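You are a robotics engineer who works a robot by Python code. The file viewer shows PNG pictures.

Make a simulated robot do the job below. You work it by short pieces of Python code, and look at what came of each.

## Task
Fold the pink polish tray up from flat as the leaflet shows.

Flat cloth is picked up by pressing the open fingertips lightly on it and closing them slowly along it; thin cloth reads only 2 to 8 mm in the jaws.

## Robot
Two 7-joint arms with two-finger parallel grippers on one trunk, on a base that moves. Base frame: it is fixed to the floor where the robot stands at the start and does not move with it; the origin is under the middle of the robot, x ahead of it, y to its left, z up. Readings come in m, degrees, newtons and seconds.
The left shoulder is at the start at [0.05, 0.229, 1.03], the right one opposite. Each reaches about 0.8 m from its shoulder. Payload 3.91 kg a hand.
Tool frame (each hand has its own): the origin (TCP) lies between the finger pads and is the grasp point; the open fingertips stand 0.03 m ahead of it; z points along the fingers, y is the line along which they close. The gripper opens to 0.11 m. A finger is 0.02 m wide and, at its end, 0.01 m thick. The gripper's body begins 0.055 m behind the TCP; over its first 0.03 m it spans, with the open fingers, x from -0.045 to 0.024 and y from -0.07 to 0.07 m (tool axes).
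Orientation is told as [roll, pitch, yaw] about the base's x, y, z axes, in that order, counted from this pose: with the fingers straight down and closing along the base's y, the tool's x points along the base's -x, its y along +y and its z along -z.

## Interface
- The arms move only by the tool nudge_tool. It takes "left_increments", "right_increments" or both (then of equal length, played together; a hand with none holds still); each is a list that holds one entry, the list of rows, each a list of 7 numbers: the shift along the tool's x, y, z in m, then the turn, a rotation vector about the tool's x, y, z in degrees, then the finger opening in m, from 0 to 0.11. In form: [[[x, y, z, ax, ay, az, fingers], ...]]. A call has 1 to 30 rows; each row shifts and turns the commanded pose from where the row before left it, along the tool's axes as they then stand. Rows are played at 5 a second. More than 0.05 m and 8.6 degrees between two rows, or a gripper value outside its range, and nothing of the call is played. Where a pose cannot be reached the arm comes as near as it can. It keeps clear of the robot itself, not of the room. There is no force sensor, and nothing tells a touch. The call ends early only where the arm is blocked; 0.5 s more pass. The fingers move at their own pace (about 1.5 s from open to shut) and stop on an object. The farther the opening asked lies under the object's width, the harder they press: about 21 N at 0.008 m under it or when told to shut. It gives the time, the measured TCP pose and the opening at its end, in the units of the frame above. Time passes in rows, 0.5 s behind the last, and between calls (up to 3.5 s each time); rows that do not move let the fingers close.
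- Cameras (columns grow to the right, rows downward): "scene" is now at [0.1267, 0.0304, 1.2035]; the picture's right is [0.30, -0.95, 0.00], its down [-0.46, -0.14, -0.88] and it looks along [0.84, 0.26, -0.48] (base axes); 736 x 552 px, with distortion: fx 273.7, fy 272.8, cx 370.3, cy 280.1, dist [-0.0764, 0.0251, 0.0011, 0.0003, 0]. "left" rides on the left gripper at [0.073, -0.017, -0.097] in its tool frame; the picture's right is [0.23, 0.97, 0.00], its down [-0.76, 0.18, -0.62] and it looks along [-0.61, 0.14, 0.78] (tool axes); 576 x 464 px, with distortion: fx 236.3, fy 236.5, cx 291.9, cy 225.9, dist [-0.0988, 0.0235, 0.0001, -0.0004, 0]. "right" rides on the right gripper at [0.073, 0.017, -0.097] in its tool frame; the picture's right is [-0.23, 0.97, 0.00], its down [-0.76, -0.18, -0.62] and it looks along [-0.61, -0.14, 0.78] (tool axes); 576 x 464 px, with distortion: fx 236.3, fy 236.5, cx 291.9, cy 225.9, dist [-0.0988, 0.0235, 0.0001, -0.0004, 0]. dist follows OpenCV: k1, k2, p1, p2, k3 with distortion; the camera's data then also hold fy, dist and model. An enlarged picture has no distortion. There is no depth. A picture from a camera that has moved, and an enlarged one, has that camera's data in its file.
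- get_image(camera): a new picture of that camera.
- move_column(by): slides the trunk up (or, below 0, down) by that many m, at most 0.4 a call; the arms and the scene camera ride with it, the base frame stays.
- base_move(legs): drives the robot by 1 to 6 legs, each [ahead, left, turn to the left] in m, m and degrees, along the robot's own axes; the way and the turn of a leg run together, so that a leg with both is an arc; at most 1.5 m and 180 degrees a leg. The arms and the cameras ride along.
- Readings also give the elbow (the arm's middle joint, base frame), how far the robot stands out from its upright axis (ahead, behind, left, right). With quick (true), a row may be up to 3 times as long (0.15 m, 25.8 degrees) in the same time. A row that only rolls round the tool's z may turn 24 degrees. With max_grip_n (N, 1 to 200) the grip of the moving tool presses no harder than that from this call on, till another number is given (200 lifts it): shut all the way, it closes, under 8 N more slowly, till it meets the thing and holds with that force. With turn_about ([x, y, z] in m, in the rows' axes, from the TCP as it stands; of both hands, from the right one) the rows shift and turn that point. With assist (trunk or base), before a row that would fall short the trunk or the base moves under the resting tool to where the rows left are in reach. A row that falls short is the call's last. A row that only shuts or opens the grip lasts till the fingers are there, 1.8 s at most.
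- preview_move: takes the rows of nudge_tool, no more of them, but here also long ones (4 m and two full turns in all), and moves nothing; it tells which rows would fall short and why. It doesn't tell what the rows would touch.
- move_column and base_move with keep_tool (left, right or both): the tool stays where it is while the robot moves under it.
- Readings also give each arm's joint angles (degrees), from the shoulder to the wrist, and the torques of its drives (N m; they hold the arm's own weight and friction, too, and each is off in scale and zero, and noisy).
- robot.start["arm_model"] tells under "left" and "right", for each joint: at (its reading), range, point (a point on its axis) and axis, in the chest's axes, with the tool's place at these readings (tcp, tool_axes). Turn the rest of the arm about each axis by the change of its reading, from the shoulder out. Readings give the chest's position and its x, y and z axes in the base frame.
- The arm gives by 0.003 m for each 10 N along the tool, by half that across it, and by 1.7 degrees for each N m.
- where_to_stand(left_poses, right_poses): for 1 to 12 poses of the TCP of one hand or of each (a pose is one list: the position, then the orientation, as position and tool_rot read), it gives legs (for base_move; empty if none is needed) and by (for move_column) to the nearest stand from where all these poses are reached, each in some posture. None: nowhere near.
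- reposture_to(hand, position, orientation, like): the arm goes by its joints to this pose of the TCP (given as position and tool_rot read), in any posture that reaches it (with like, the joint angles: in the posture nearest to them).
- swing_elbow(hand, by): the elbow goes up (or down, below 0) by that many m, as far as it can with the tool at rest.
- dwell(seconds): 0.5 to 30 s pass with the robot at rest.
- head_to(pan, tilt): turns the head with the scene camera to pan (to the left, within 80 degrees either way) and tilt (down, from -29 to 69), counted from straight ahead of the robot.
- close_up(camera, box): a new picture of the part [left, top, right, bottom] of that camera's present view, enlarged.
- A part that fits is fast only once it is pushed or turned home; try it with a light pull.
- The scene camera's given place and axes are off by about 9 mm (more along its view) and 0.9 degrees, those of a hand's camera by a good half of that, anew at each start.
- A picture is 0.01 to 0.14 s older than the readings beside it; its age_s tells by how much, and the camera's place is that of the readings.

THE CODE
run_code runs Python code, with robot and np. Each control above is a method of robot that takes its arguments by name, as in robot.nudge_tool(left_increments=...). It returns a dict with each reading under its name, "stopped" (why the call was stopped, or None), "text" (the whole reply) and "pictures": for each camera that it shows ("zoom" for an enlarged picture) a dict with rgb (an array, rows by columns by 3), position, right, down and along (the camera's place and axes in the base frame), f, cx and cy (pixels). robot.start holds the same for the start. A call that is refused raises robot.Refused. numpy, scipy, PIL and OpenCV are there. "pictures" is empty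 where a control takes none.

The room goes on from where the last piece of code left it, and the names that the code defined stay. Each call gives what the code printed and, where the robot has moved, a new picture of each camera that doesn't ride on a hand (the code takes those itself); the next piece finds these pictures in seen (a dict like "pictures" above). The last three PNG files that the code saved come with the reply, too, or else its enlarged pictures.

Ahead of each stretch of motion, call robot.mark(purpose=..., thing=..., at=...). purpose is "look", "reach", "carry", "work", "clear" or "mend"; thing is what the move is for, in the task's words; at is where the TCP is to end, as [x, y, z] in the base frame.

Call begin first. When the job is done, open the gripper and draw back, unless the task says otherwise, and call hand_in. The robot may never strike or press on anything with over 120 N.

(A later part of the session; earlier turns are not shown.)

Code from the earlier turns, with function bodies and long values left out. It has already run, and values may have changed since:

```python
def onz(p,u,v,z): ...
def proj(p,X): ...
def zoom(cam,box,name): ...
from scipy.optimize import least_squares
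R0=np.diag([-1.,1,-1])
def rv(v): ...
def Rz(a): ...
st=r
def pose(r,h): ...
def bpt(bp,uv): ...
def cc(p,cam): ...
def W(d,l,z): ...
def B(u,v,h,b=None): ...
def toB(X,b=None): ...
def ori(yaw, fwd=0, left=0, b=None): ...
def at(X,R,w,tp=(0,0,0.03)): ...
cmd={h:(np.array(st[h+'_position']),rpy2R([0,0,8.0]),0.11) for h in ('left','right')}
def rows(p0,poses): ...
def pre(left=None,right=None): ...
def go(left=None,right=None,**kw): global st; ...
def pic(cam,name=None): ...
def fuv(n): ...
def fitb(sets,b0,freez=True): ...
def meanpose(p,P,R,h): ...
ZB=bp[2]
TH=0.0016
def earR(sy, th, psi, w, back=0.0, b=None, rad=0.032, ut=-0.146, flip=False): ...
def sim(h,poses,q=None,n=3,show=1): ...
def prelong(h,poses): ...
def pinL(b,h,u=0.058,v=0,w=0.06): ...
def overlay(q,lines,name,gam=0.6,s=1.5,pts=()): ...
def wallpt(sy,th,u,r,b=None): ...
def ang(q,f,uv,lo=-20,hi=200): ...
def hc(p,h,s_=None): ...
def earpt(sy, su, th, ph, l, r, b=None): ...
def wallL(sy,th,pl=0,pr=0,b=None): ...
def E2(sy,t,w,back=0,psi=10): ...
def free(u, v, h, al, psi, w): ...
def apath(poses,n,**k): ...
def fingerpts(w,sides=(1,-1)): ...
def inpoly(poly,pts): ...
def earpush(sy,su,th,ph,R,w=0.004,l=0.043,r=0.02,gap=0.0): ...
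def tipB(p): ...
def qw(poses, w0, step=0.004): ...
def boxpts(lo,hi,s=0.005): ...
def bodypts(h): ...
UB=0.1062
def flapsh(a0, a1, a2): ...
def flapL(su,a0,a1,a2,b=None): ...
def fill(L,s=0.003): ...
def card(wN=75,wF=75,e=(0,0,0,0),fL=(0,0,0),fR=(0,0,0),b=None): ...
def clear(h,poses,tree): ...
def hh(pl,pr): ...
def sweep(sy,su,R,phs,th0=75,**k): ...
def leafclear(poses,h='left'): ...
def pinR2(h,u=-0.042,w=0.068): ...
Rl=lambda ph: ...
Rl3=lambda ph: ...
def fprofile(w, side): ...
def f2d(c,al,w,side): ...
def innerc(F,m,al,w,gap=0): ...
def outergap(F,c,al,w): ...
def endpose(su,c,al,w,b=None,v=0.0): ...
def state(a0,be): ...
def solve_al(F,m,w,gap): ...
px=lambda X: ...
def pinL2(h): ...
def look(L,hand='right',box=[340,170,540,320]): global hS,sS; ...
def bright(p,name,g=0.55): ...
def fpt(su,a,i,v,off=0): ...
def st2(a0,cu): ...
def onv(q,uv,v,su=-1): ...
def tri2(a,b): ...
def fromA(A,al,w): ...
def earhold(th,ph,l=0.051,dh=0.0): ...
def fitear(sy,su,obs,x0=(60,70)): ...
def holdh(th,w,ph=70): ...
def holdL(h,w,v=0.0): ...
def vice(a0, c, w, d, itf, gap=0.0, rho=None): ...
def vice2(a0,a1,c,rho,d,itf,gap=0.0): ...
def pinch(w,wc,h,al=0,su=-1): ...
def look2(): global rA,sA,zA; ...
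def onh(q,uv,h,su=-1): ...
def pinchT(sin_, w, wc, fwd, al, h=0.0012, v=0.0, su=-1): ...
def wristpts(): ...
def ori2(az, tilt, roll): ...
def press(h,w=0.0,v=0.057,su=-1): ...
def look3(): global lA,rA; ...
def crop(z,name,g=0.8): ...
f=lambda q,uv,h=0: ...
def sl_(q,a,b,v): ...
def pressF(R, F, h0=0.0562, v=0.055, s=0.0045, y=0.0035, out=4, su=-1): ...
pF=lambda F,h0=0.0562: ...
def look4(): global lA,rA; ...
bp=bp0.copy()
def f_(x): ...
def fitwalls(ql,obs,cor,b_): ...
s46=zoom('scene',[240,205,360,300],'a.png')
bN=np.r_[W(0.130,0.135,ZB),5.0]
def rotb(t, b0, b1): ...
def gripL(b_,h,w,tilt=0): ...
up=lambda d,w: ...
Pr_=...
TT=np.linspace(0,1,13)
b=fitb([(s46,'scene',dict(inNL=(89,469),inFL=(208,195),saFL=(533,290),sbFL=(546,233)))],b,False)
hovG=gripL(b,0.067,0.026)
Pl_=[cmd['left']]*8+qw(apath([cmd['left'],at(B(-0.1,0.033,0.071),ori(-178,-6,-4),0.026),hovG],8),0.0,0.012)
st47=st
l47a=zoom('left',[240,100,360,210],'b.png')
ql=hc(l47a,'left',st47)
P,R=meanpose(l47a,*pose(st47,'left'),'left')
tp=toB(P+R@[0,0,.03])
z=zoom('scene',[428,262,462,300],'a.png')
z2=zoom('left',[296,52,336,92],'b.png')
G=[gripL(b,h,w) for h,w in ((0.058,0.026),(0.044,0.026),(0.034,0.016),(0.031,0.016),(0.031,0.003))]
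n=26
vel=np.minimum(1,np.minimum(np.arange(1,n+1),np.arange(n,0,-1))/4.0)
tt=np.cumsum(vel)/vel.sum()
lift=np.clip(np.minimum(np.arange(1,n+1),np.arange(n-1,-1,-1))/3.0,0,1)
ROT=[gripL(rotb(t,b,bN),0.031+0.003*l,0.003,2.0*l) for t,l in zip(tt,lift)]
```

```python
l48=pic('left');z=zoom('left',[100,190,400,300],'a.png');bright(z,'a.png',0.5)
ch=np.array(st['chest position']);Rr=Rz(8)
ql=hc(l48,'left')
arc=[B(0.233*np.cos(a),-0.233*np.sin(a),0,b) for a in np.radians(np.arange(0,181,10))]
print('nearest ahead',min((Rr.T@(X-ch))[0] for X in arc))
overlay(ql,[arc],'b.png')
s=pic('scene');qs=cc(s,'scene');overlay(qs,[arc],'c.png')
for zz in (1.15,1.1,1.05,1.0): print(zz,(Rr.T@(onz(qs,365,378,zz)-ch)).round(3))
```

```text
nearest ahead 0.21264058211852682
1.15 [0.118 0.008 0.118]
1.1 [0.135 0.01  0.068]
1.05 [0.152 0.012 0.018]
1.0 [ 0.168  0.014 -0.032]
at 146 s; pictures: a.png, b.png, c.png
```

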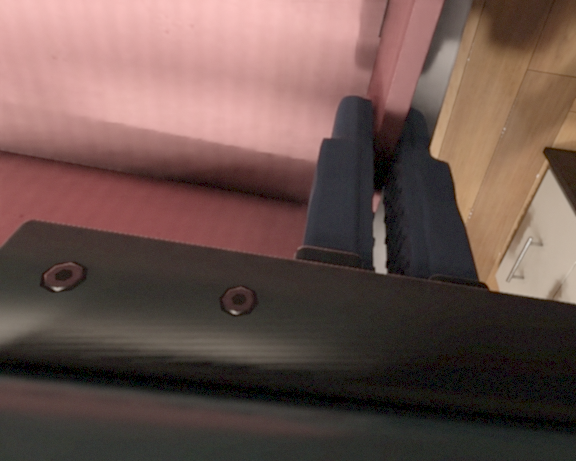

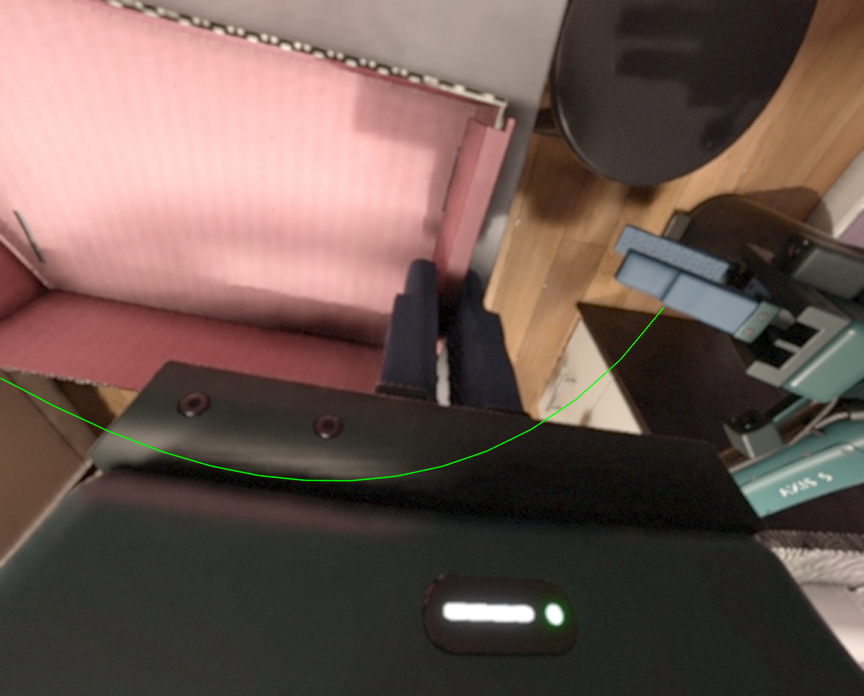

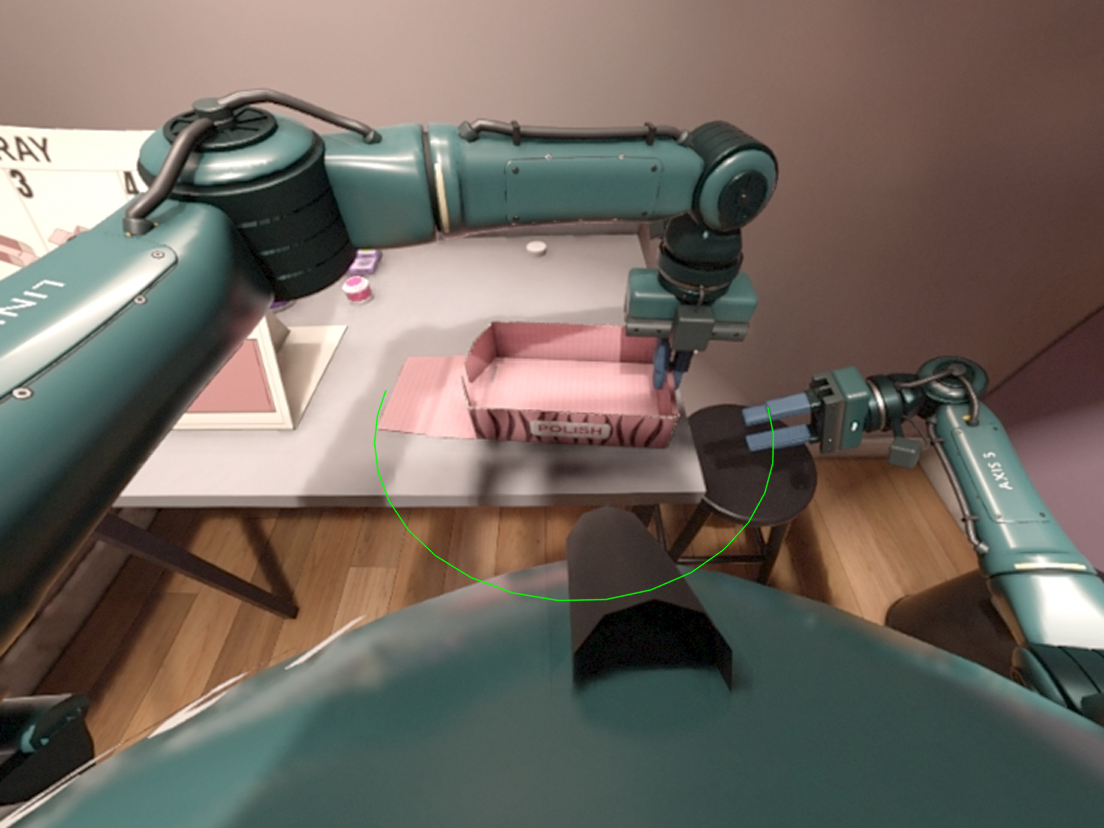

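```python
for xx in (0.21,0.18,0.15,0.12,0.09):
    X=ch+Rr@np.array([xx,0.03,0]);X[2]=0.785
    R=Rr@Rz(-35)@rv([0,0,0])@Rz(0)@R0
    R=Rr@Rz(30)@rv([60,0,0])@Rz(90)@R0
    Xm=ch+Rr@np.array([0.27,-0.15,0]);Xm[2]=0.70
    p=at(X,R,0.0);pm=at(Xm,R,0.0)
    print(xx,(Rr.T@R).round(2).tolist(),robot.preview_move(right_increments=[rows(cmd['right'],[pm,p])])['text'][:260])
```

```text
0.21 [[0.25, -0.87, -0.43], [-0.43, -0.5, 0.75], [-0.87, 0.0, -0.5]] right hand would fall short: row 1, 2 (row 1: joint 7 at its end (1 is at the shoulder); short by 0.172 m and 108.0 degrees; another posture of the arm reaches the last pose; with assist the robot looks for a place from which the rows are in reach)
0.18 [[0.25, -0.87, -0.43], [-0.43, -0.5, 0.75], [-0.87, 0.0, -0.5]] right hand would fall short: row 1, 2 (row 1: joint 7 at its end (1 is at the shoulder); short by 0.172 m and 108.0 degrees; another posture of the arm reaches the last pose; with assist the robot looks for a place from which the rows are in reach)
0.15 [[0.25, -0.87, -0.43], [-0.43, -0.5, 0.75], [-0.87, 0.0, -0.5]] right hand would fall short: row 1, 2 (row 1: joint 7 at its end (1 is at the shoulder); short by 0.172 m and 108.0 degrees; another posture of the arm reaches the last pose; with assist the robot looks for a place from which the rows are in reach)
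0.12 [[0.25, -0.87, -0.43], [-0.43, -0.5, 0.75], [-0.87, 0.0, -0.5]] right hand would fall short: row 1, 2 (row 1: joint 7 at its end (1 is at the shoulder); short by 0.172 m and 108.0 degrees; no clear posture reaches the last pose from here; it does with the base -0.071 m ahead and 0.071 to the left; with assist the robot loo
0.09 [[0.25, -0.87, -0.43], [-0.43, -0.5, 0.75], [-0.87, 0.0, -0.5]] right hand would fall short: row 1, 2 (row 1: joint 7 at its end (1 is at the shoulder); short by 0.172 m and 108.0 degrees; no clear posture reaches the last pose from here; it does with the base -0.071 m ahead and 0.071 to the left; with assist the robot loo
at 146 s; pictures: scene
```

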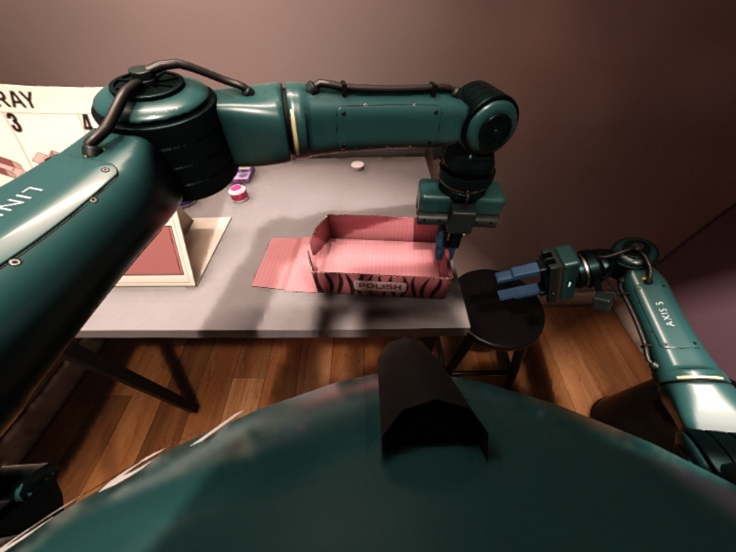

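```python
robot.mark(purpose='carry',thing='polish tray: turn it round so the open end overhangs the table edge',at=[float(x) for x in ROT[-1][0]])
go(left=ROT);st49=st
bp=bN.copy()
s49=zoom('scene',[290,190,560,340],'a.png');r49=pic('right');l49=pic('left','c.png')
L=wallL(1,86,90,69)+wallL(-1,86,90,69)+flapL(-1,0,0,0)
overlay(cc(s49,'scene'),L,'a.png');overlay(hc(r49,'right'),L,'b.png')
```

```text
t 151.4 stopped None chest [0.2348, 0.0406, 1.0316]
left meas-cmd mm (blank u,v,h) [-1.5 -0.3  1.7] deg [ 0.11 -0.09  0.  ] w 0.0062 q [101.5, 30.1, -104.1, 100.4, 98.3, -80.2, 65.2] tq [13.41, 0.42, 6.24, -1.31, 0.11, -0.23, -0.09]
right meas-cmd mm (blank u,v,h) [ 0.8  0.3 -0.6] deg [-0.01  0.1  -0.  ] w 0.0504 q [12.6, 33.5, 1.7, 84.4, -81.1, 95.0, -172.4] tq [9.38, 6.66, 3.81, 4.07, 0.94, -0.06, -0.04]
at 151 s; pictures: scene, c.png, a.png, b.png
```

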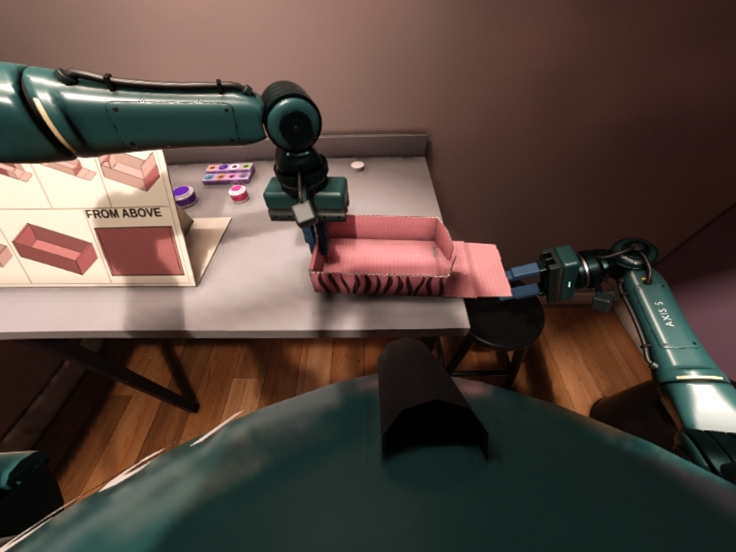

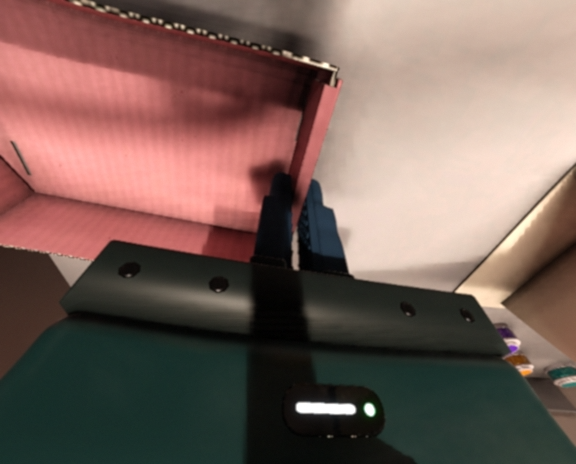

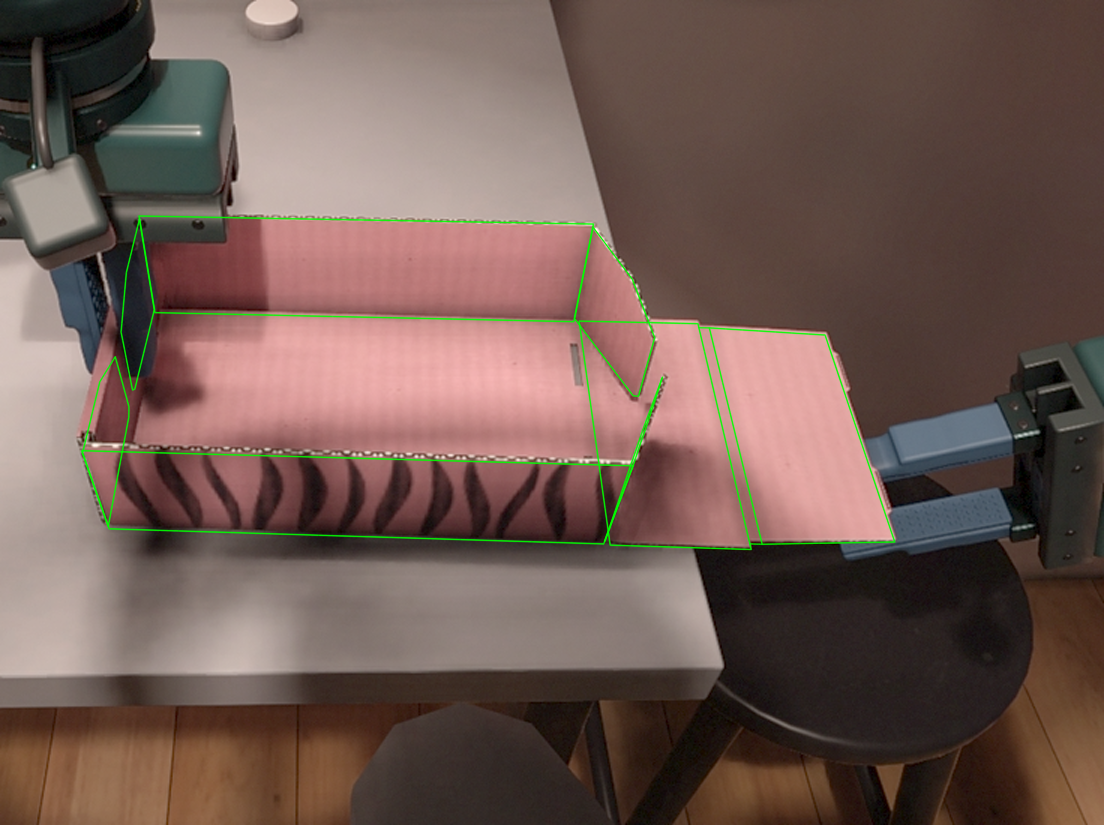

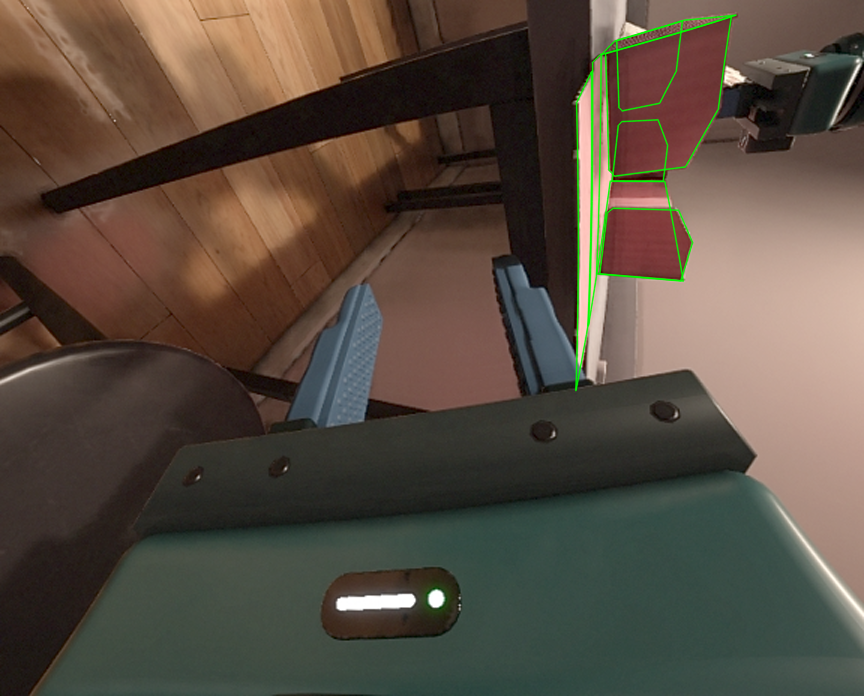

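```python
LO,LS,LI=0.0572,0.0043,0.0555
def earsL(s,h,w=0.076,v=0.0,tilt=0): return at(B(-UB+s,v,h),ori(-90,0,-tilt),w)
hovE=earsL(-0.003,0.063)
c0=cmd['left'];o0=(c0[0],c0[1],0.022)
Pl_=[o0]+qw(apath([o0,at(B(0.103,0,0.066),ori(-4,0,0),0.022),at(B(0.06,0,0.082),ori(-28,0,0),0.05),at(B(-0.075,0,0.082),ori(-80,0,0),0.076),hovE],14,wts=[3,3.2,6.5,3]),0.022,0.012)
tr=card(86,86,(90,69,90,69),fL=(90,92,88))
print(clear('left',Pl_,tr),[hh(p,cmd['right']) for p in Pl_],[round(p[2],3) for p in Pl_],leafclear(Pl_));pre(Pl_)
robot.mark(purpose='reach',thing='ears at the open end of the tray',at=[float(x) for x in hovE[0]])
go(left=Pl_);st50=st
l50=zoom('left',[130,90,450,290],'b.png');bright(l50,'b.png',0.7)
s50=zoom('scene',[410,205,530,305],'a.png');bright(s50,'a.png',0.7)
r50=zoom('right',[360,0,520,210],'c.png');bright(r50,'c.png',0.6)
```

```text
[(9, 60), (9, 67), (8, 75), (8, 83), (10, 91), (14, 98), (19, 104), (24, 109), (31, 111), (41, 111), (46, 112), (44, 111), (43, 111), (42, 111), (40, 111), (31, 111), (24, 107), (18, 102), (13, 96), (9, 92)] [294, 297, 301, 305, 309, 310, 305, 283, 269, 248, 230, 212, 196, 182, 172, 165, 156, 148, 141, 137] [0.022, 0.022, 0.022, 0.022, 0.022, 0.022, 0.022, 0.042, 0.042, 0.055, 0.055, 0.055, 0.055, 0.055, 0.055, 0.076, 0.076, 0.076, 0.076, 0.076] [(102, 154), (104, 154), (107, 155), (110, 155), (112, 156), (114, 157), (118, 165), (121, 180), (123, 197), (124, 218), (125, 243), (126, 264), (128, 276), (134, 288), (140, 299), (146, 309), (151, 318), (155, 325), (157, 330), (159, 334)]
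every row is in reach
t 156.1 stopped None chest [0.2354, 0.0396, 1.0318]
left meas-cmd mm (blank u,v,h) [-0.9  0.7  1.3] deg [ 0.11 -0.09  0.1 ] w 0.0758 q [98.9, -6.3, -95.5, 71.3, 100.4, -86.8, -16.2] tq [13.49, 1.22, 5.76, -1.83, 0.03, -0.26, -0.06]
right meas-cmd mm (blank u,v,h) [ 0.9  0.3 -0.7] deg [-0.01  0.1  -0.  ] w 0.0504 q [12.6, 33.5, 1.6, 84.3, -81.1, 94.9, -172.5] tq [9.11, 6.34, 3.93, 4.25, 0.96, -0.09, 0.04]
at 156 s; pictures: scene, b.png, a.png, c.png
```

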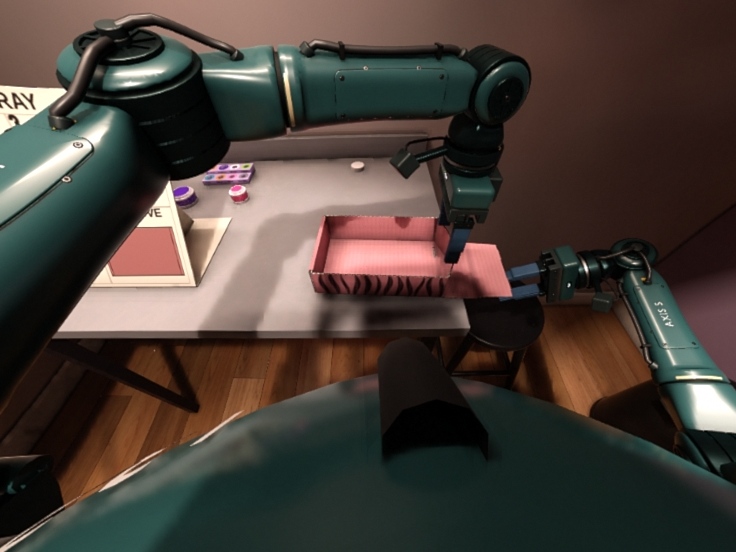

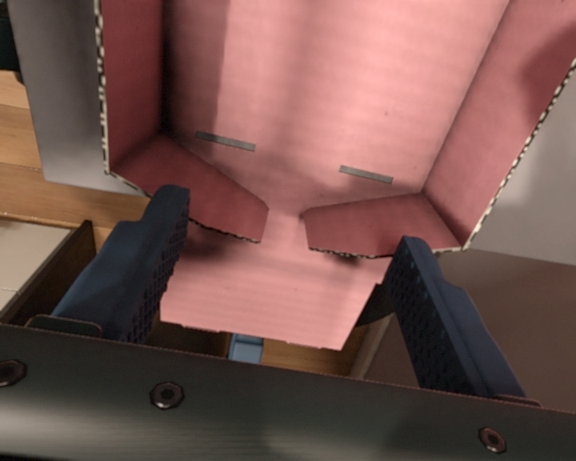

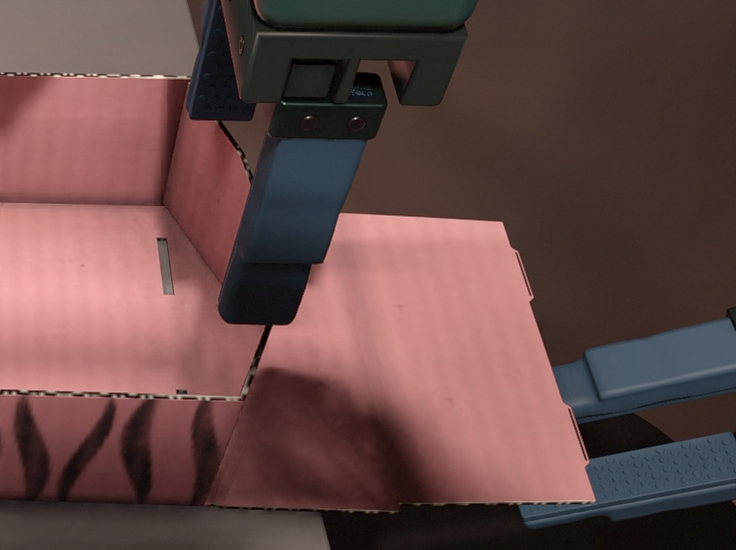

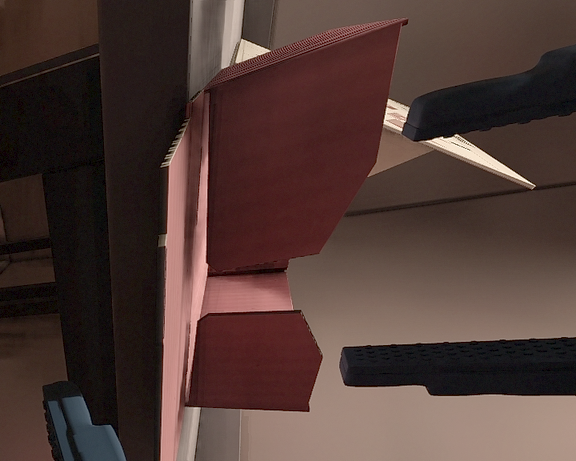

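```python
bs=fitb([(s50,'scene',dict(inFR=(503,222),inNR=(594,500),saFR=(169,294),sbFR=(161,238)))],bp,False);print('scene',toB(B(-UB,0,0,bs))+[UB,0,0],bs[3]-bp[3])
ql=hc(l50,'left',st50)
obs=[(-1,(0,0.055),(108,172)),(-1,(.0617,.0393),(261,241)),(-1,(.0617,.005),(268,208)),(1,(0,0.055),(464,248)),(1,(.0617,.0393),(309,249)),(1,(.0617,.005),(302,215))]
flat=[('sbNR',(195,135)),('saNR',(255,147)),('saFR',(340,170)),('sbFR',(392,180)),('inNR',(161,320)),('inFR',(341,349))]
def f_(x):
    bb=np.r_[B(x[0],x[1],0),bp[3]+x[6]];r=[]
    for sy,(l,r_),uv in obs: r+=list(proj(ql,earpt(sy,-1,x[2+(sy>0)],x[4+(sy>0)],l,r_,bb))[0]-uv)
    for n_,uv in flat: r+=list(proj(ql,bpt(bb,fuv(n_)))[0]-uv)
    return np.array(r)
s_=least_squares(f_,[0,0,85,85,70,70,0],x_scale=[.001,.001,1,1,1,1,.3]);x=s_.x;print(x.round(4),s_.fun.round(1))
bl=np.r_[B(x[0],x[1],0),bp[3]+x[6]];print('left',toB(B(-UB,0,0,bl))+[UB,0,0])
print([(toB(earpt(sy,-1,x[2+(sy>0)],x[4+(sy>0)],0.028,0.0531,bl))+[UB,0,0]).round(4) for sy in (-1,1)])
P,R=meanpose(l50,*pose(st50,'left'),'left');print('tip',toB(P+R@[0,0,.03])+[UB,0,0])
qr=hc(r50,'right',st50);overlay(qr,wallL(1,x[3],90,x[5],bl)+wallL(-1,x[2],90,x[4],bl)+flapL(-1,0,0,0,bl)+[[P+R@[a,s*0.038,0.03] for a in (-.01,.01)] for s in (1,-1)],'a.png')
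```

```text
blank W [0.1311 0.1339 0.7816] yaw -3.21 rms 0.68
scene [-0.001   0.0008  0.    ] -0.20841418147972401
[-0.0016  0.0015 86.0787 87.094  68.7572 68.8159  0.0082] [ 0.3  0.6 -0.9  0.2  0.3 -0.7 -1.   0.4  0.8  0.8  1.5 -1.2  1.1 -0.4 -0.6  1.1 -0.8 -2.  -0.6  0.4  0.5 -0.4 -0.7 -0.2]
left [-0.0016  0.0015  0.    ]
[array([-0.0092, -0.0424,  0.054 ]), array([-0.0092,  0.0444,  0.0536])]
tip [-0.0037  0.0006  0.0642]
at 156 s; pictures: a.png
```

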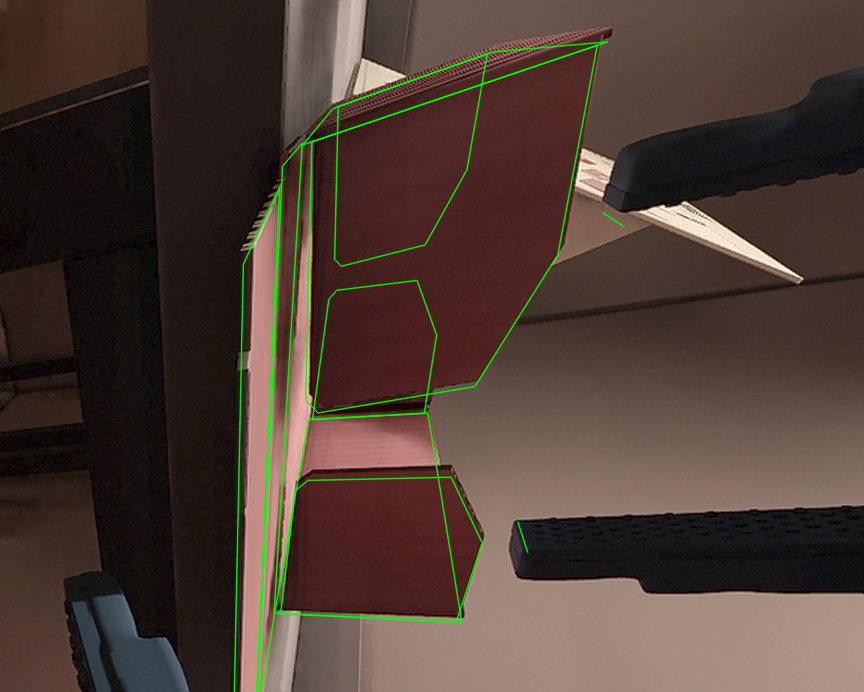

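```python
bp=np.r_[B(-0.0013,0.0011,0),bp[3]-0.1]
def liftp(a0,m,al=66,w=0.05,cu=2.0,gap=0.0):
    F=flapsh(a0,cu,0);return (innerc(F,m,al,w,gap),al,w,F)
UP1=[liftp(a,m,al) for a,m,al in ((-4,.040,65),(2,.040,64),(9,.039,64),(18,.037,64),(29,.035,64),(41,.033,64),(53,.032,64),(64,.032,64),(73,.032,64),(79,.032,64))]
for c,al,w,F in UP1: print(c.round(4),round(outergap(F,c,al,w),4),f2d(c,al,w,-1)[:,1].min().round(4))
PU1=[endpose(-1,*u[:3]) for u in UP1]
hold=earsL(0.0085,0.0505)
print([hh(hold,p) for p in PU1]);
prelong('right',PU1);sim('right',PU1,show=3)
```

```text
[-0.1151 -0.048 ] 0.05 -0.0783
[-0.1167 -0.0354] 0.05 -0.0655
[-0.1152 -0.0213] 0.05 -0.0514
[-0.1097 -0.004 ] 0.05 -0.0341
[-0.0998  0.0147] 0.05 -0.0154
[-0.0861  0.031 ] 0.05 0.0009
[-0.0706  0.044 ] 0.05 0.0139
[-0.0553  0.0533] 0.0448 0.0232
[-0.0416  0.0586] 0.0386 0.0285
[-0.0321  0.061 ] 0.0339 0.0309
[123, 118, 110, 100, 88, 75, 61, 45, 33, 27]
every row is in reach
[  13.   33.    1.   87.  -82.   94. -169.] 0.0 0.0 [ 0.128 -0.4   -0.248]
[  15.   35.    2.   93.  -81.   95. -161.] 0.0 0.0 [ 0.135 -0.408 -0.239]
[  20.   34.   -1.  101.  -81.   93. -150.] 0.0 0.0 [ 0.155 -0.401 -0.236]
[  22.   31.   -4.  104.  -84.   91. -144.] 0.0 0.0 [ 0.17  -0.387 -0.239]
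at 156 s; pictures: scene
```

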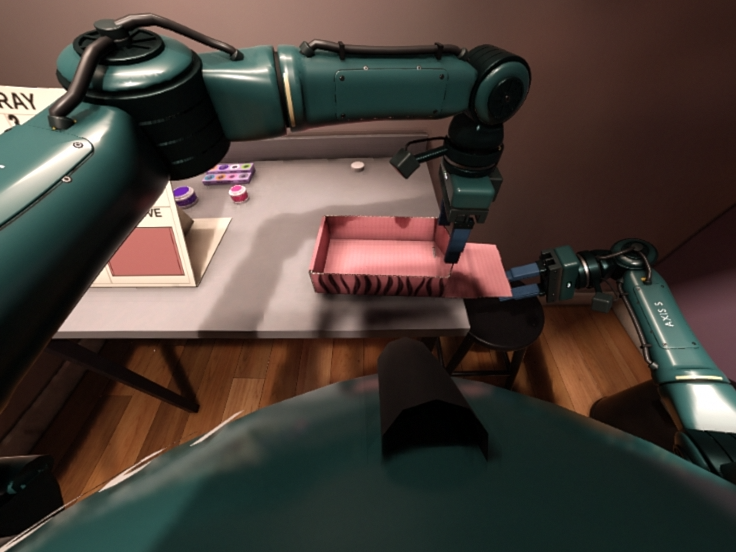

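```python
Pl_=[earsL(s,h) for s,h in ((-0.003,0.058),(-0.003,0.0532),(-0.003,0.0502),(0.0005,0.0498),(0.005,0.0498),(0.0085,0.0498),(0.009,0.0498))]
Pr_=[cmd['right']]*4+PU1
pre(Pl_,Pr_)
robot.mark(purpose='work',thing='second end wall of the tray (left hand holds the ears in)',at=[float(x) for x in Pr_[-1][0]])
go(Pl_,Pr_);st51=st
l51=zoom('left',[130,90,450,290],'b.png');bright(l51,'b.png',0.7)
s51=zoom('scene',[290,170,530,320],'a.png');bright(s51,'a.png',0.7)
r51=zoom('right',[120,0,420,290],'c.png');overlay(hc(r51,'right'),wallL(1,86,90,92)+wallL(-1,86,90,92)+flapL(-1,79,2,0),'c.png')
```

```text
every row is in reach
t 159.2 stopped None chest [0.2351, 0.0395, 1.0301]
left meas-cmd mm (blank u,v,h) [0.3 0.3 4.2] deg [-0.11  0.09  0.2 ] w 0.0765 q [98.0, -4.1, -95.6, 73.3, 99.6, -86.3, -16.2] tq [11.23, 0.53, 4.41, -1.06, -0.09, 0.02, -0.07]
right meas-cmd mm (blank u,v,h) [ 1.2  1.2 -0.5] deg [-0.19 -0.12  0.2 ] w 0.0507 q [23.0, 30.6, -4.5, 104.3, -84.1, 91.5, -144.2] tq [10.8, 3.26, 3.54, 3.64, 0.98, -0.67, 0.02]
at 159 s; pictures: scene, b.png, a.png, c.png
```

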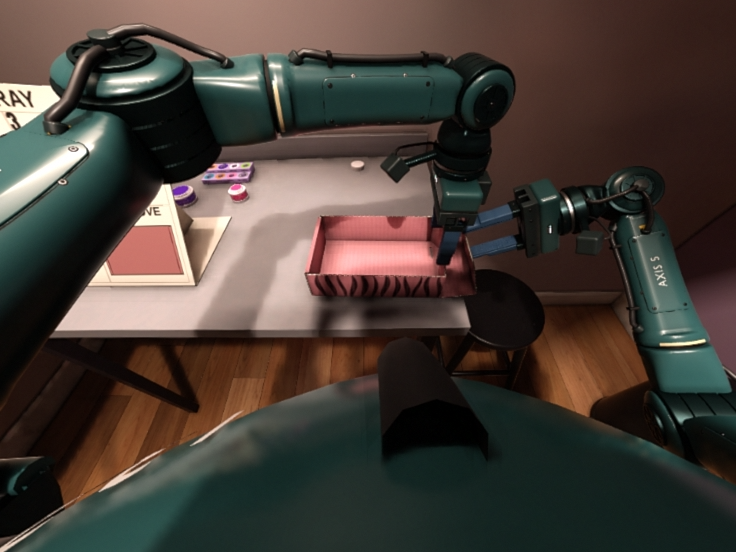

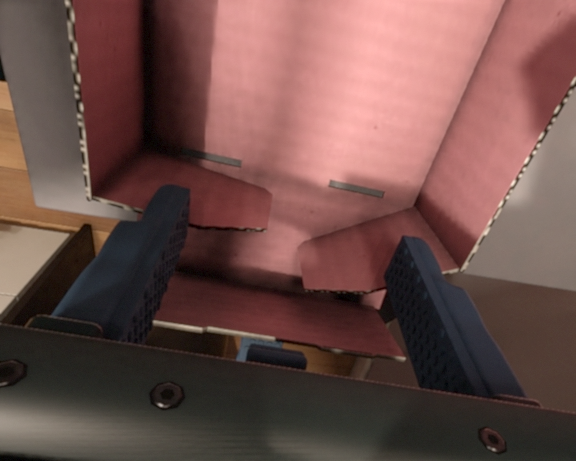

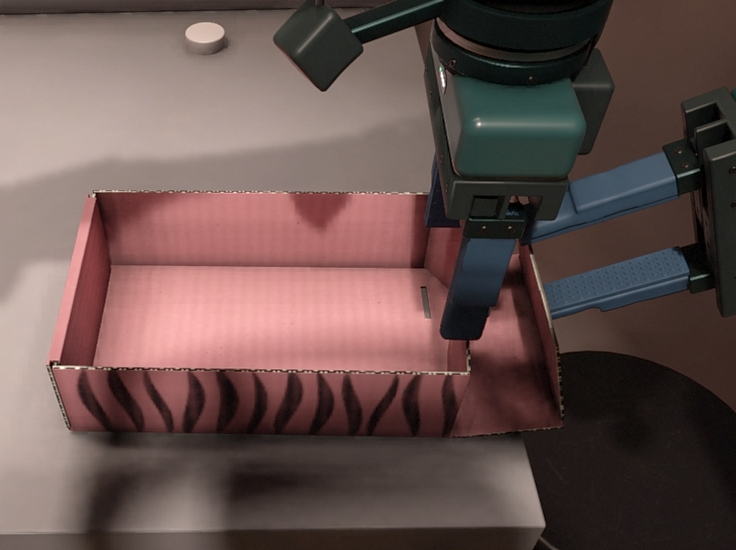

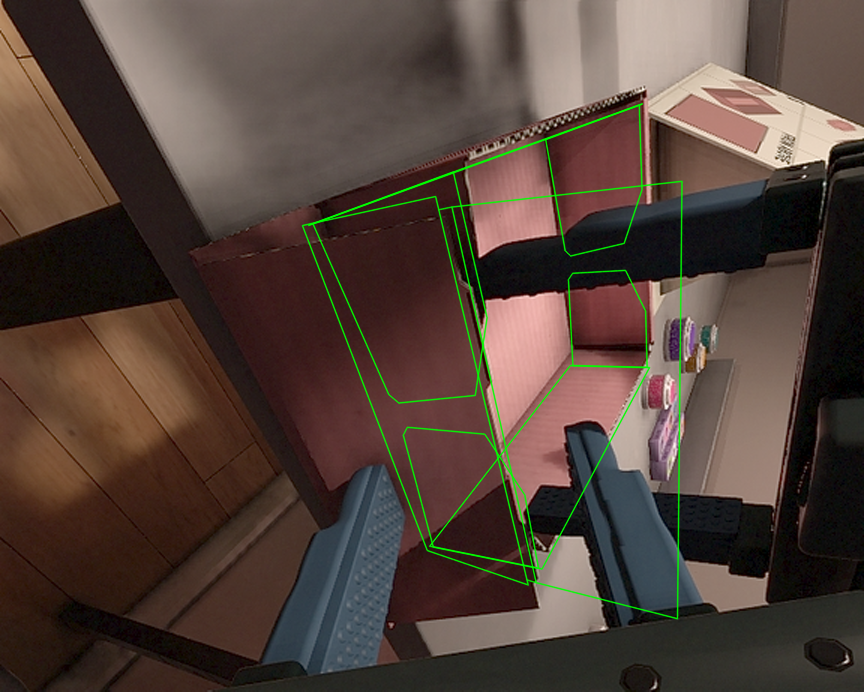

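```python
s51a=zoom('scene',[425,235,490,305],'a.png');bright(s51a,'a.png',0.55)
r51a=zoom('right',[170,55,330,260],'b.png');bright(r51a,'b.png',0.45)
s51b=zoom('scene',[295,205,345,300],'c.png');bright(s51b,'c.png',0.6)
```

```text
at 159 s; pictures: a.png, b.png, c.png
```

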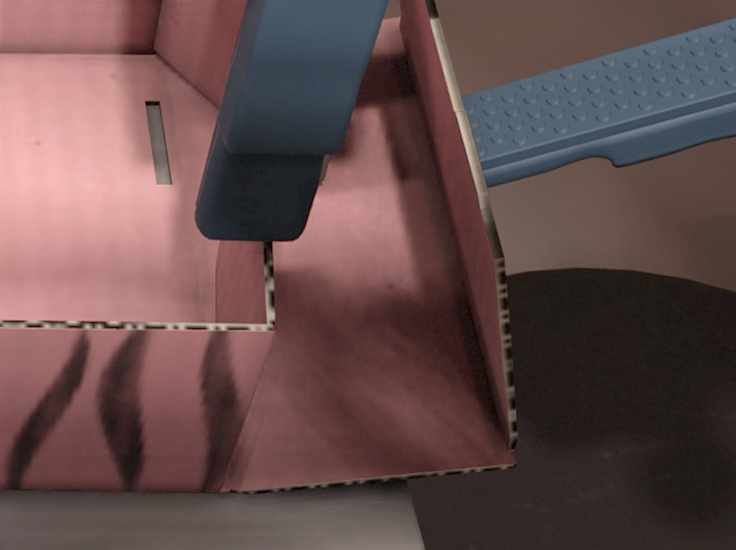

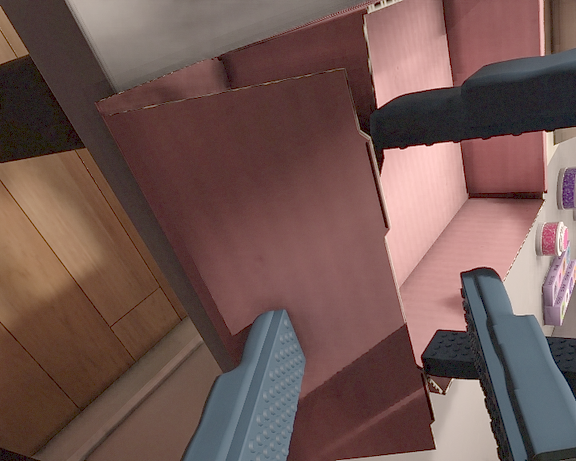

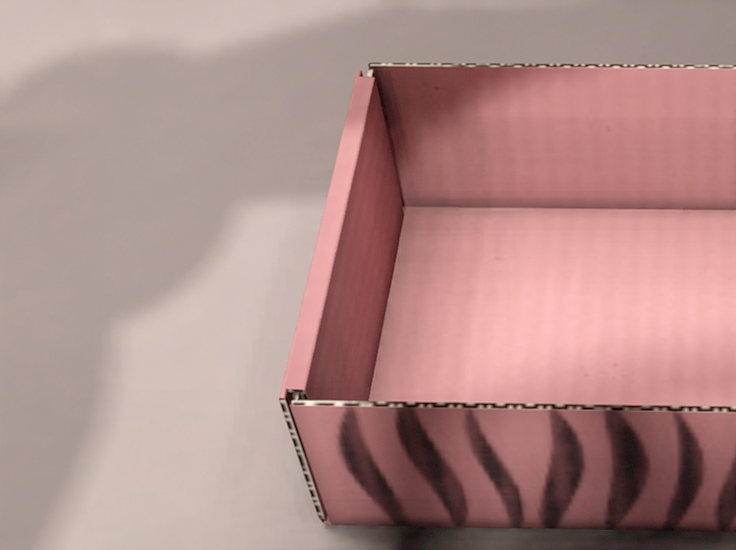

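```python
qs=cc(s51a,'scene');qr=hc(r51a,'right',st51);ql=hc(l51,'left',st51);qs2=cc(s51b,'scene')
def fp(a,i,v,bb):
    P=flapsh(*a);return B(-(UB-P[i,0]),v,P[i,1],bb)
def f_(x):
    bb=np.r_[B(x[0],x[1],0),bp[3]+x[2]];a=x[3:6];r=[]
    for q,X,uv,w in ((qs,fp(a,0,-.0668,bb),(230,491),1),(qs,fp(a,1,-.0668,bb),(514,466),1),(qs,fp(a,2,-.0637,bb),(513,447),1),(qs,fp(a,3,-.0608,bb),(500,260),1),
        (qs,bpt(bb,fuv('saFR')),(164,184),1),(qs,bpt(bb,fuv('sbFR')),(153,102),1),(qs,earpt(-1,-1,x[6],x[8],0,0.055,bb),(271,327),1),
        (qr,fp(a,1,-.0668,bb),(98,101),1),(qr,fp(a,3,-.0608,bb),(345,69),1),(qr,fp(a,3,.0608,bb),(433,449),1),
        (ql,bpt(bb,fuv('saNR')),(241,163),2),(ql,bpt(bb,fuv('saFR')),(330,184),2),(ql,bpt(bb,fuv('sbFR')),(383,194),2),
        (ql,earpt(-1,-1,x[6],x[8],0,0.055,bb),(90,198),2),(ql,earpt(1,-1,x[7],x[9],0,0.055,bb),(461,269),2),
        (ql,earpt(-1,-1,x[6],x[8],.0617,.0393,bb),(266,229),2),(ql,earpt(1,-1,x[7],x[9],.0617,.0393,bb),(303,290),2),(ql,earpt(1,-1,x[7],x[9],.0617,.005,bb),(299,247),2),(ql,fp(a,3,.0608,bb),(404,358),2),
        (qs2,B(UB,-.0668,-.0008,bb),(322,520),1)):
        r+=list(w*(proj(q,X)[0]-uv))
    return np.array(r)
s_=least_squares(f_,[0,0,0,15,70,5,86,86,92,72],x_scale=[.001,.001,.3]+[1]*7);x=s_.x;print(x.round(4),s_.fun.round(0))
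b51=np.r_[B(x[0],x[1],0),bp[3]+x[2]];x51=x
print(flapsh(*x[3:6]))
for h,p_ in (('left',l51),('right',r51a)):
    P,R=meanpose(p_,*pose(st51,h),h);w=st51[h+'_width'];print(h,[(toB(P+R@[0,s*w/2,.03],b51)+[UB,0,0]).round(4) for s in (1,-1)])
print([(toB(earpt(sy,-1,x[6+(sy>0)],x[8+(sy>0)],0.028,0.0531,b51),b51)+[UB,0,0]).round(4) for sy in (-1,1)])
rZ=zoom('right',[185,78,225,110],'a.png');bright(rZ,'a.png',0.35)
sZ=zoom('scene',[466,283,484,299],'b.png');bright(sZ,'b.png',0.4)
lZ=zoom('left',[280,185,410,255],'c.png');bright(lZ,'c.png',0.6)
```

```text
[ 0.006  -0.0055  0.7703 12.4534 92.0734  3.9052 88.9603 85.6798 83.4959 59.7245] [-0.  3.  1.  0. -1. -5. -5.  1.  0.  1.  0.  1. -1.  5. -2.  0. -5. -0. -0.  0.  0.  1. -1. -3.  2.  2.  3. -1. -2.  1.  1.  1.  4. -2. -2.  1.  2.  6. -0.
  3.]
[[ 0.     -0.0008]
 [-0.0559  0.0115]
 [-0.0548  0.0157]
 [-0.0372  0.0684]]
left [array([0.002 , 0.0423, 0.0532]), array([ 0.0028, -0.0342,  0.0533])]
right [array([-0.0259,  0.0047,  0.083 ]), array([-0.0482,  0.0046,  0.0375])]
[array([-0.0006, -0.0394,  0.0528]), array([-0.0115,  0.0462,  0.054 ])]
at 159 s; pictures: a.png, b.png, c.png
```

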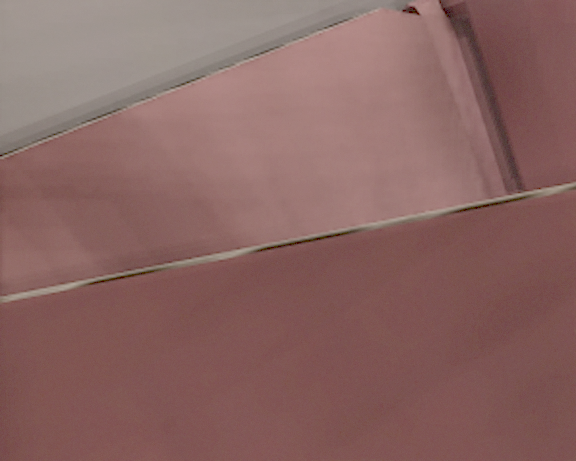

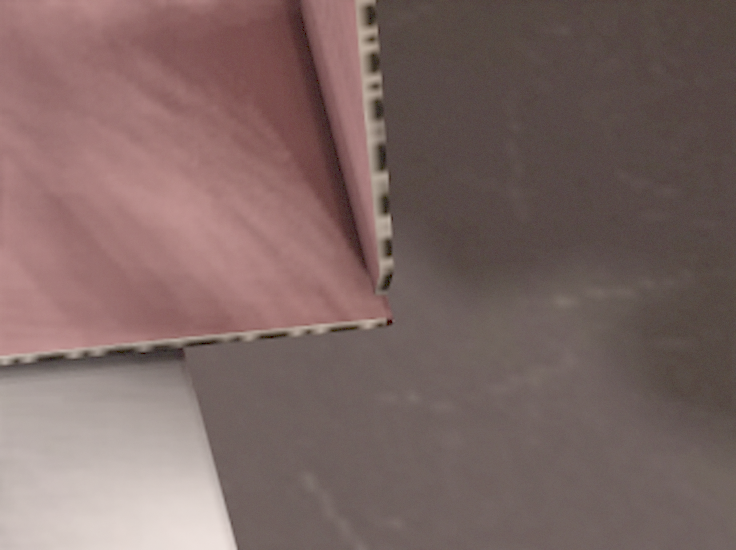

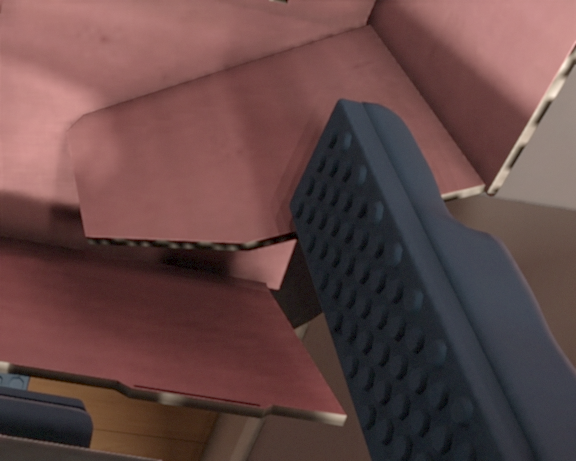

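```python
bp=b51.copy()
def wallc(a0,r,al,w,side=1,gap=0.0):
    # tip centre so that the finger's outline just touches the outer wall's outer face, its leading edge at r
    F=flapsh(a0,0,0);e=(F[1]-F[0])/LO;n=np.array([e[1],-e[0]]);a=np.radians(al);yt=np.array([np.cos(a),np.sin(a)])
    c=F[0]+e*r-yt*((w/2+0.0085) if side>0 else -w/2)
    X=f2d(c,al,w,side)-F[0];msk=(X@e>0)&(X@e<LO+0.0008);return c-n*((X@n)[msk].max()+TH/2+gap)
cU=wallc(2,0.047,66,0.0,1,0.004);print(cU,f2d(cU,66,0.0,-1)[:,1].min(),'table edge s',toB(W(0.13,0,ZB))[0]+UB)
E_=lambda s,h,al,w:endpose(-1,np.array([s,h]),al,w)
Pr_=qw(apath([cmd['right'],E_(-0.075,0.058,64,0.05),E_(-0.112,0.046,65,0.034),E_(-0.108,0.008,66,0.0),E_(-0.078,-0.016,66,0.0),endpose(-1,cU,66,0.0)],12,wts=[4,3.5,3.5,3.5,2.8]),0.05,0.012)
def earsT(s,h,tilt,w=0.072,v=0.0): return at(B(-UB+s,v,h),ori(-90,0,tilt),w)
hovE=earsT(-0.0095,0.0625,11)
c0=cmd['left'];upL=(c0[0]+[0,0,0.012],c0[1],c0[2])
Pl_=[c0]*4+qw(apath([c0,upL,hovE],6,wts=[1,1.5]),0.076,0.004)
trs=card(86,86,(90,69,90,69),fL=(90,92,88),fR=(3,49,2));print(clear('right',Pr_,trs),[round(p[2],3) for p in Pr_]);print(clear('left',Pl_,trs))
print([hh(Pl_[min(i,len(Pl_)-1)],p) for i,p in enumerate(Pr_)]);pre(Pl_,Pr_)
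for p in Pr_: print((toB(p[0]+p[1]@[0,p[2]/2,.03])+[UB,0,0]).round(3)[[0,2]],(toB(p[0]+p[1]@[0,-p[2]/2,.03])+[UB,0,0]).round(3)[[0,2]])
print(flapsh(3,49,2),flapsh(0,49,0))
```

```text
[-0.0508 -0.0188] -0.026605991115415804 table edge s -0.03348980522308152
[(1, 48), (0, 57), (1, 69), (16, 84), (18, 100), (11, 96), (17, 85), (30, 72), (23, 52), (14, 38), (9, 27), (6, 19)] [0.05, 0.05, 0.05, 0.05, 0.037, 0.023, 0.023, 0.0, 0.0, 0.0, 0.0, 0.0]
[(1, 79), (1, 79), (1, 79), (1, 79), (1, 84), (7, 90), (8, 91), (7, 92), (8, 92), (8, 93)]
[30, 36, 46, 59, 87, 99, 102, 107, 94, 80, 75, 71]
every row is in reach
[-0.035  0.083] [-0.057  0.038]
[-0.046  0.083] [-0.068  0.038]
[-0.059  0.081] [-0.081  0.036]
[-0.078  0.078] [-0.1    0.033]
[-0.102  0.066] [-0.118  0.032]
[-0.107  0.046] [-0.116  0.025]
[-0.104  0.024] [-0.114  0.003]
[-0.102 -0.002] [-0.102 -0.002]
[-0.085 -0.014] [-0.085 -0.014]
[-0.071 -0.017] [-0.071 -0.017]
[-0.06  -0.018] [-0.06  -0.018]
[-0.051 -0.019] [-0.051 -0.019]
[[ 0.     -0.0008]
 [-0.0571  0.0022]
 [-0.0598  0.0056]
 [-0.0924  0.0505]] [[ 0.     -0.0008]
 [-0.0572 -0.0008]
 [-0.06    0.0024]
 [-0.0964  0.0443]]
at 159 s; pictures: scene
```

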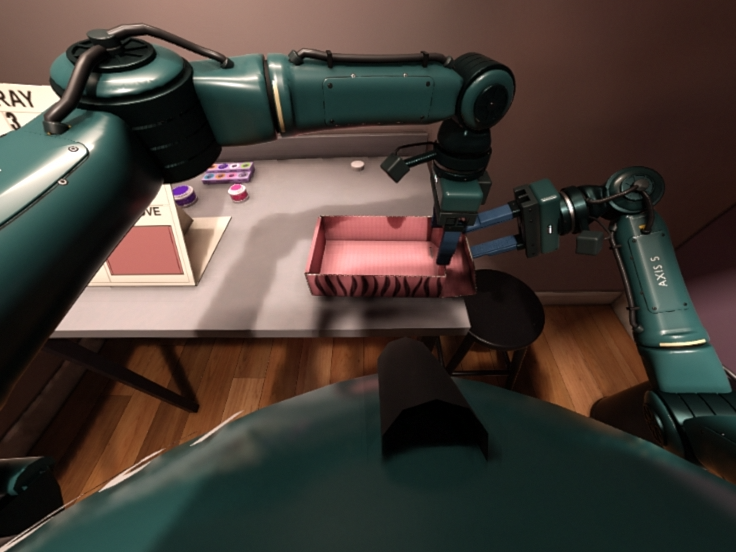

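```python
robot.mark(purpose='mend',thing='second end wall of the tray and its ears',at=[float(x) for x in Pr_[-1][0]])
go(Pl_,Pr_);st52=st
l52=zoom('left',[130,90,450,290],'b.png');bright(l52,'b.png',0.7)
s52=zoom('scene',[410,205,530,305],'a.png');bright(s52,'a.png',0.65)
r52=zoom('right',[250,0,520,270],'c.png');bright(r52,'c.png',0.55)
```

```text
t 162.5 stopped None chest [0.2349, 0.0392, 1.0299]
left meas-cmd mm (blank u,v,h) [-1.7 -0.1  0.9] deg [-0.21  0.08 -0.15] w 0.0723 q [100.0, -15.0, -97.8, 61.5, 100.4, -96.0, -17.3] tq [12.97, 2.2, 4.8, -1.7, -0.08, -0.32, -0.01]
right meas-cmd mm (blank u,v,h) [ 0.5 -0.5  0.2] deg [-0.1  -0.01  0.23] w 0.0004 q [14.9, 28.9, -3.5, 96.5, -85.0, 90.0, -159.4] tq [9.15, 4.05, 3.39, 4.12, 0.93, -0.31, -0.05]
at 163 s; pictures: scene, b.png, a.png, c.png
```

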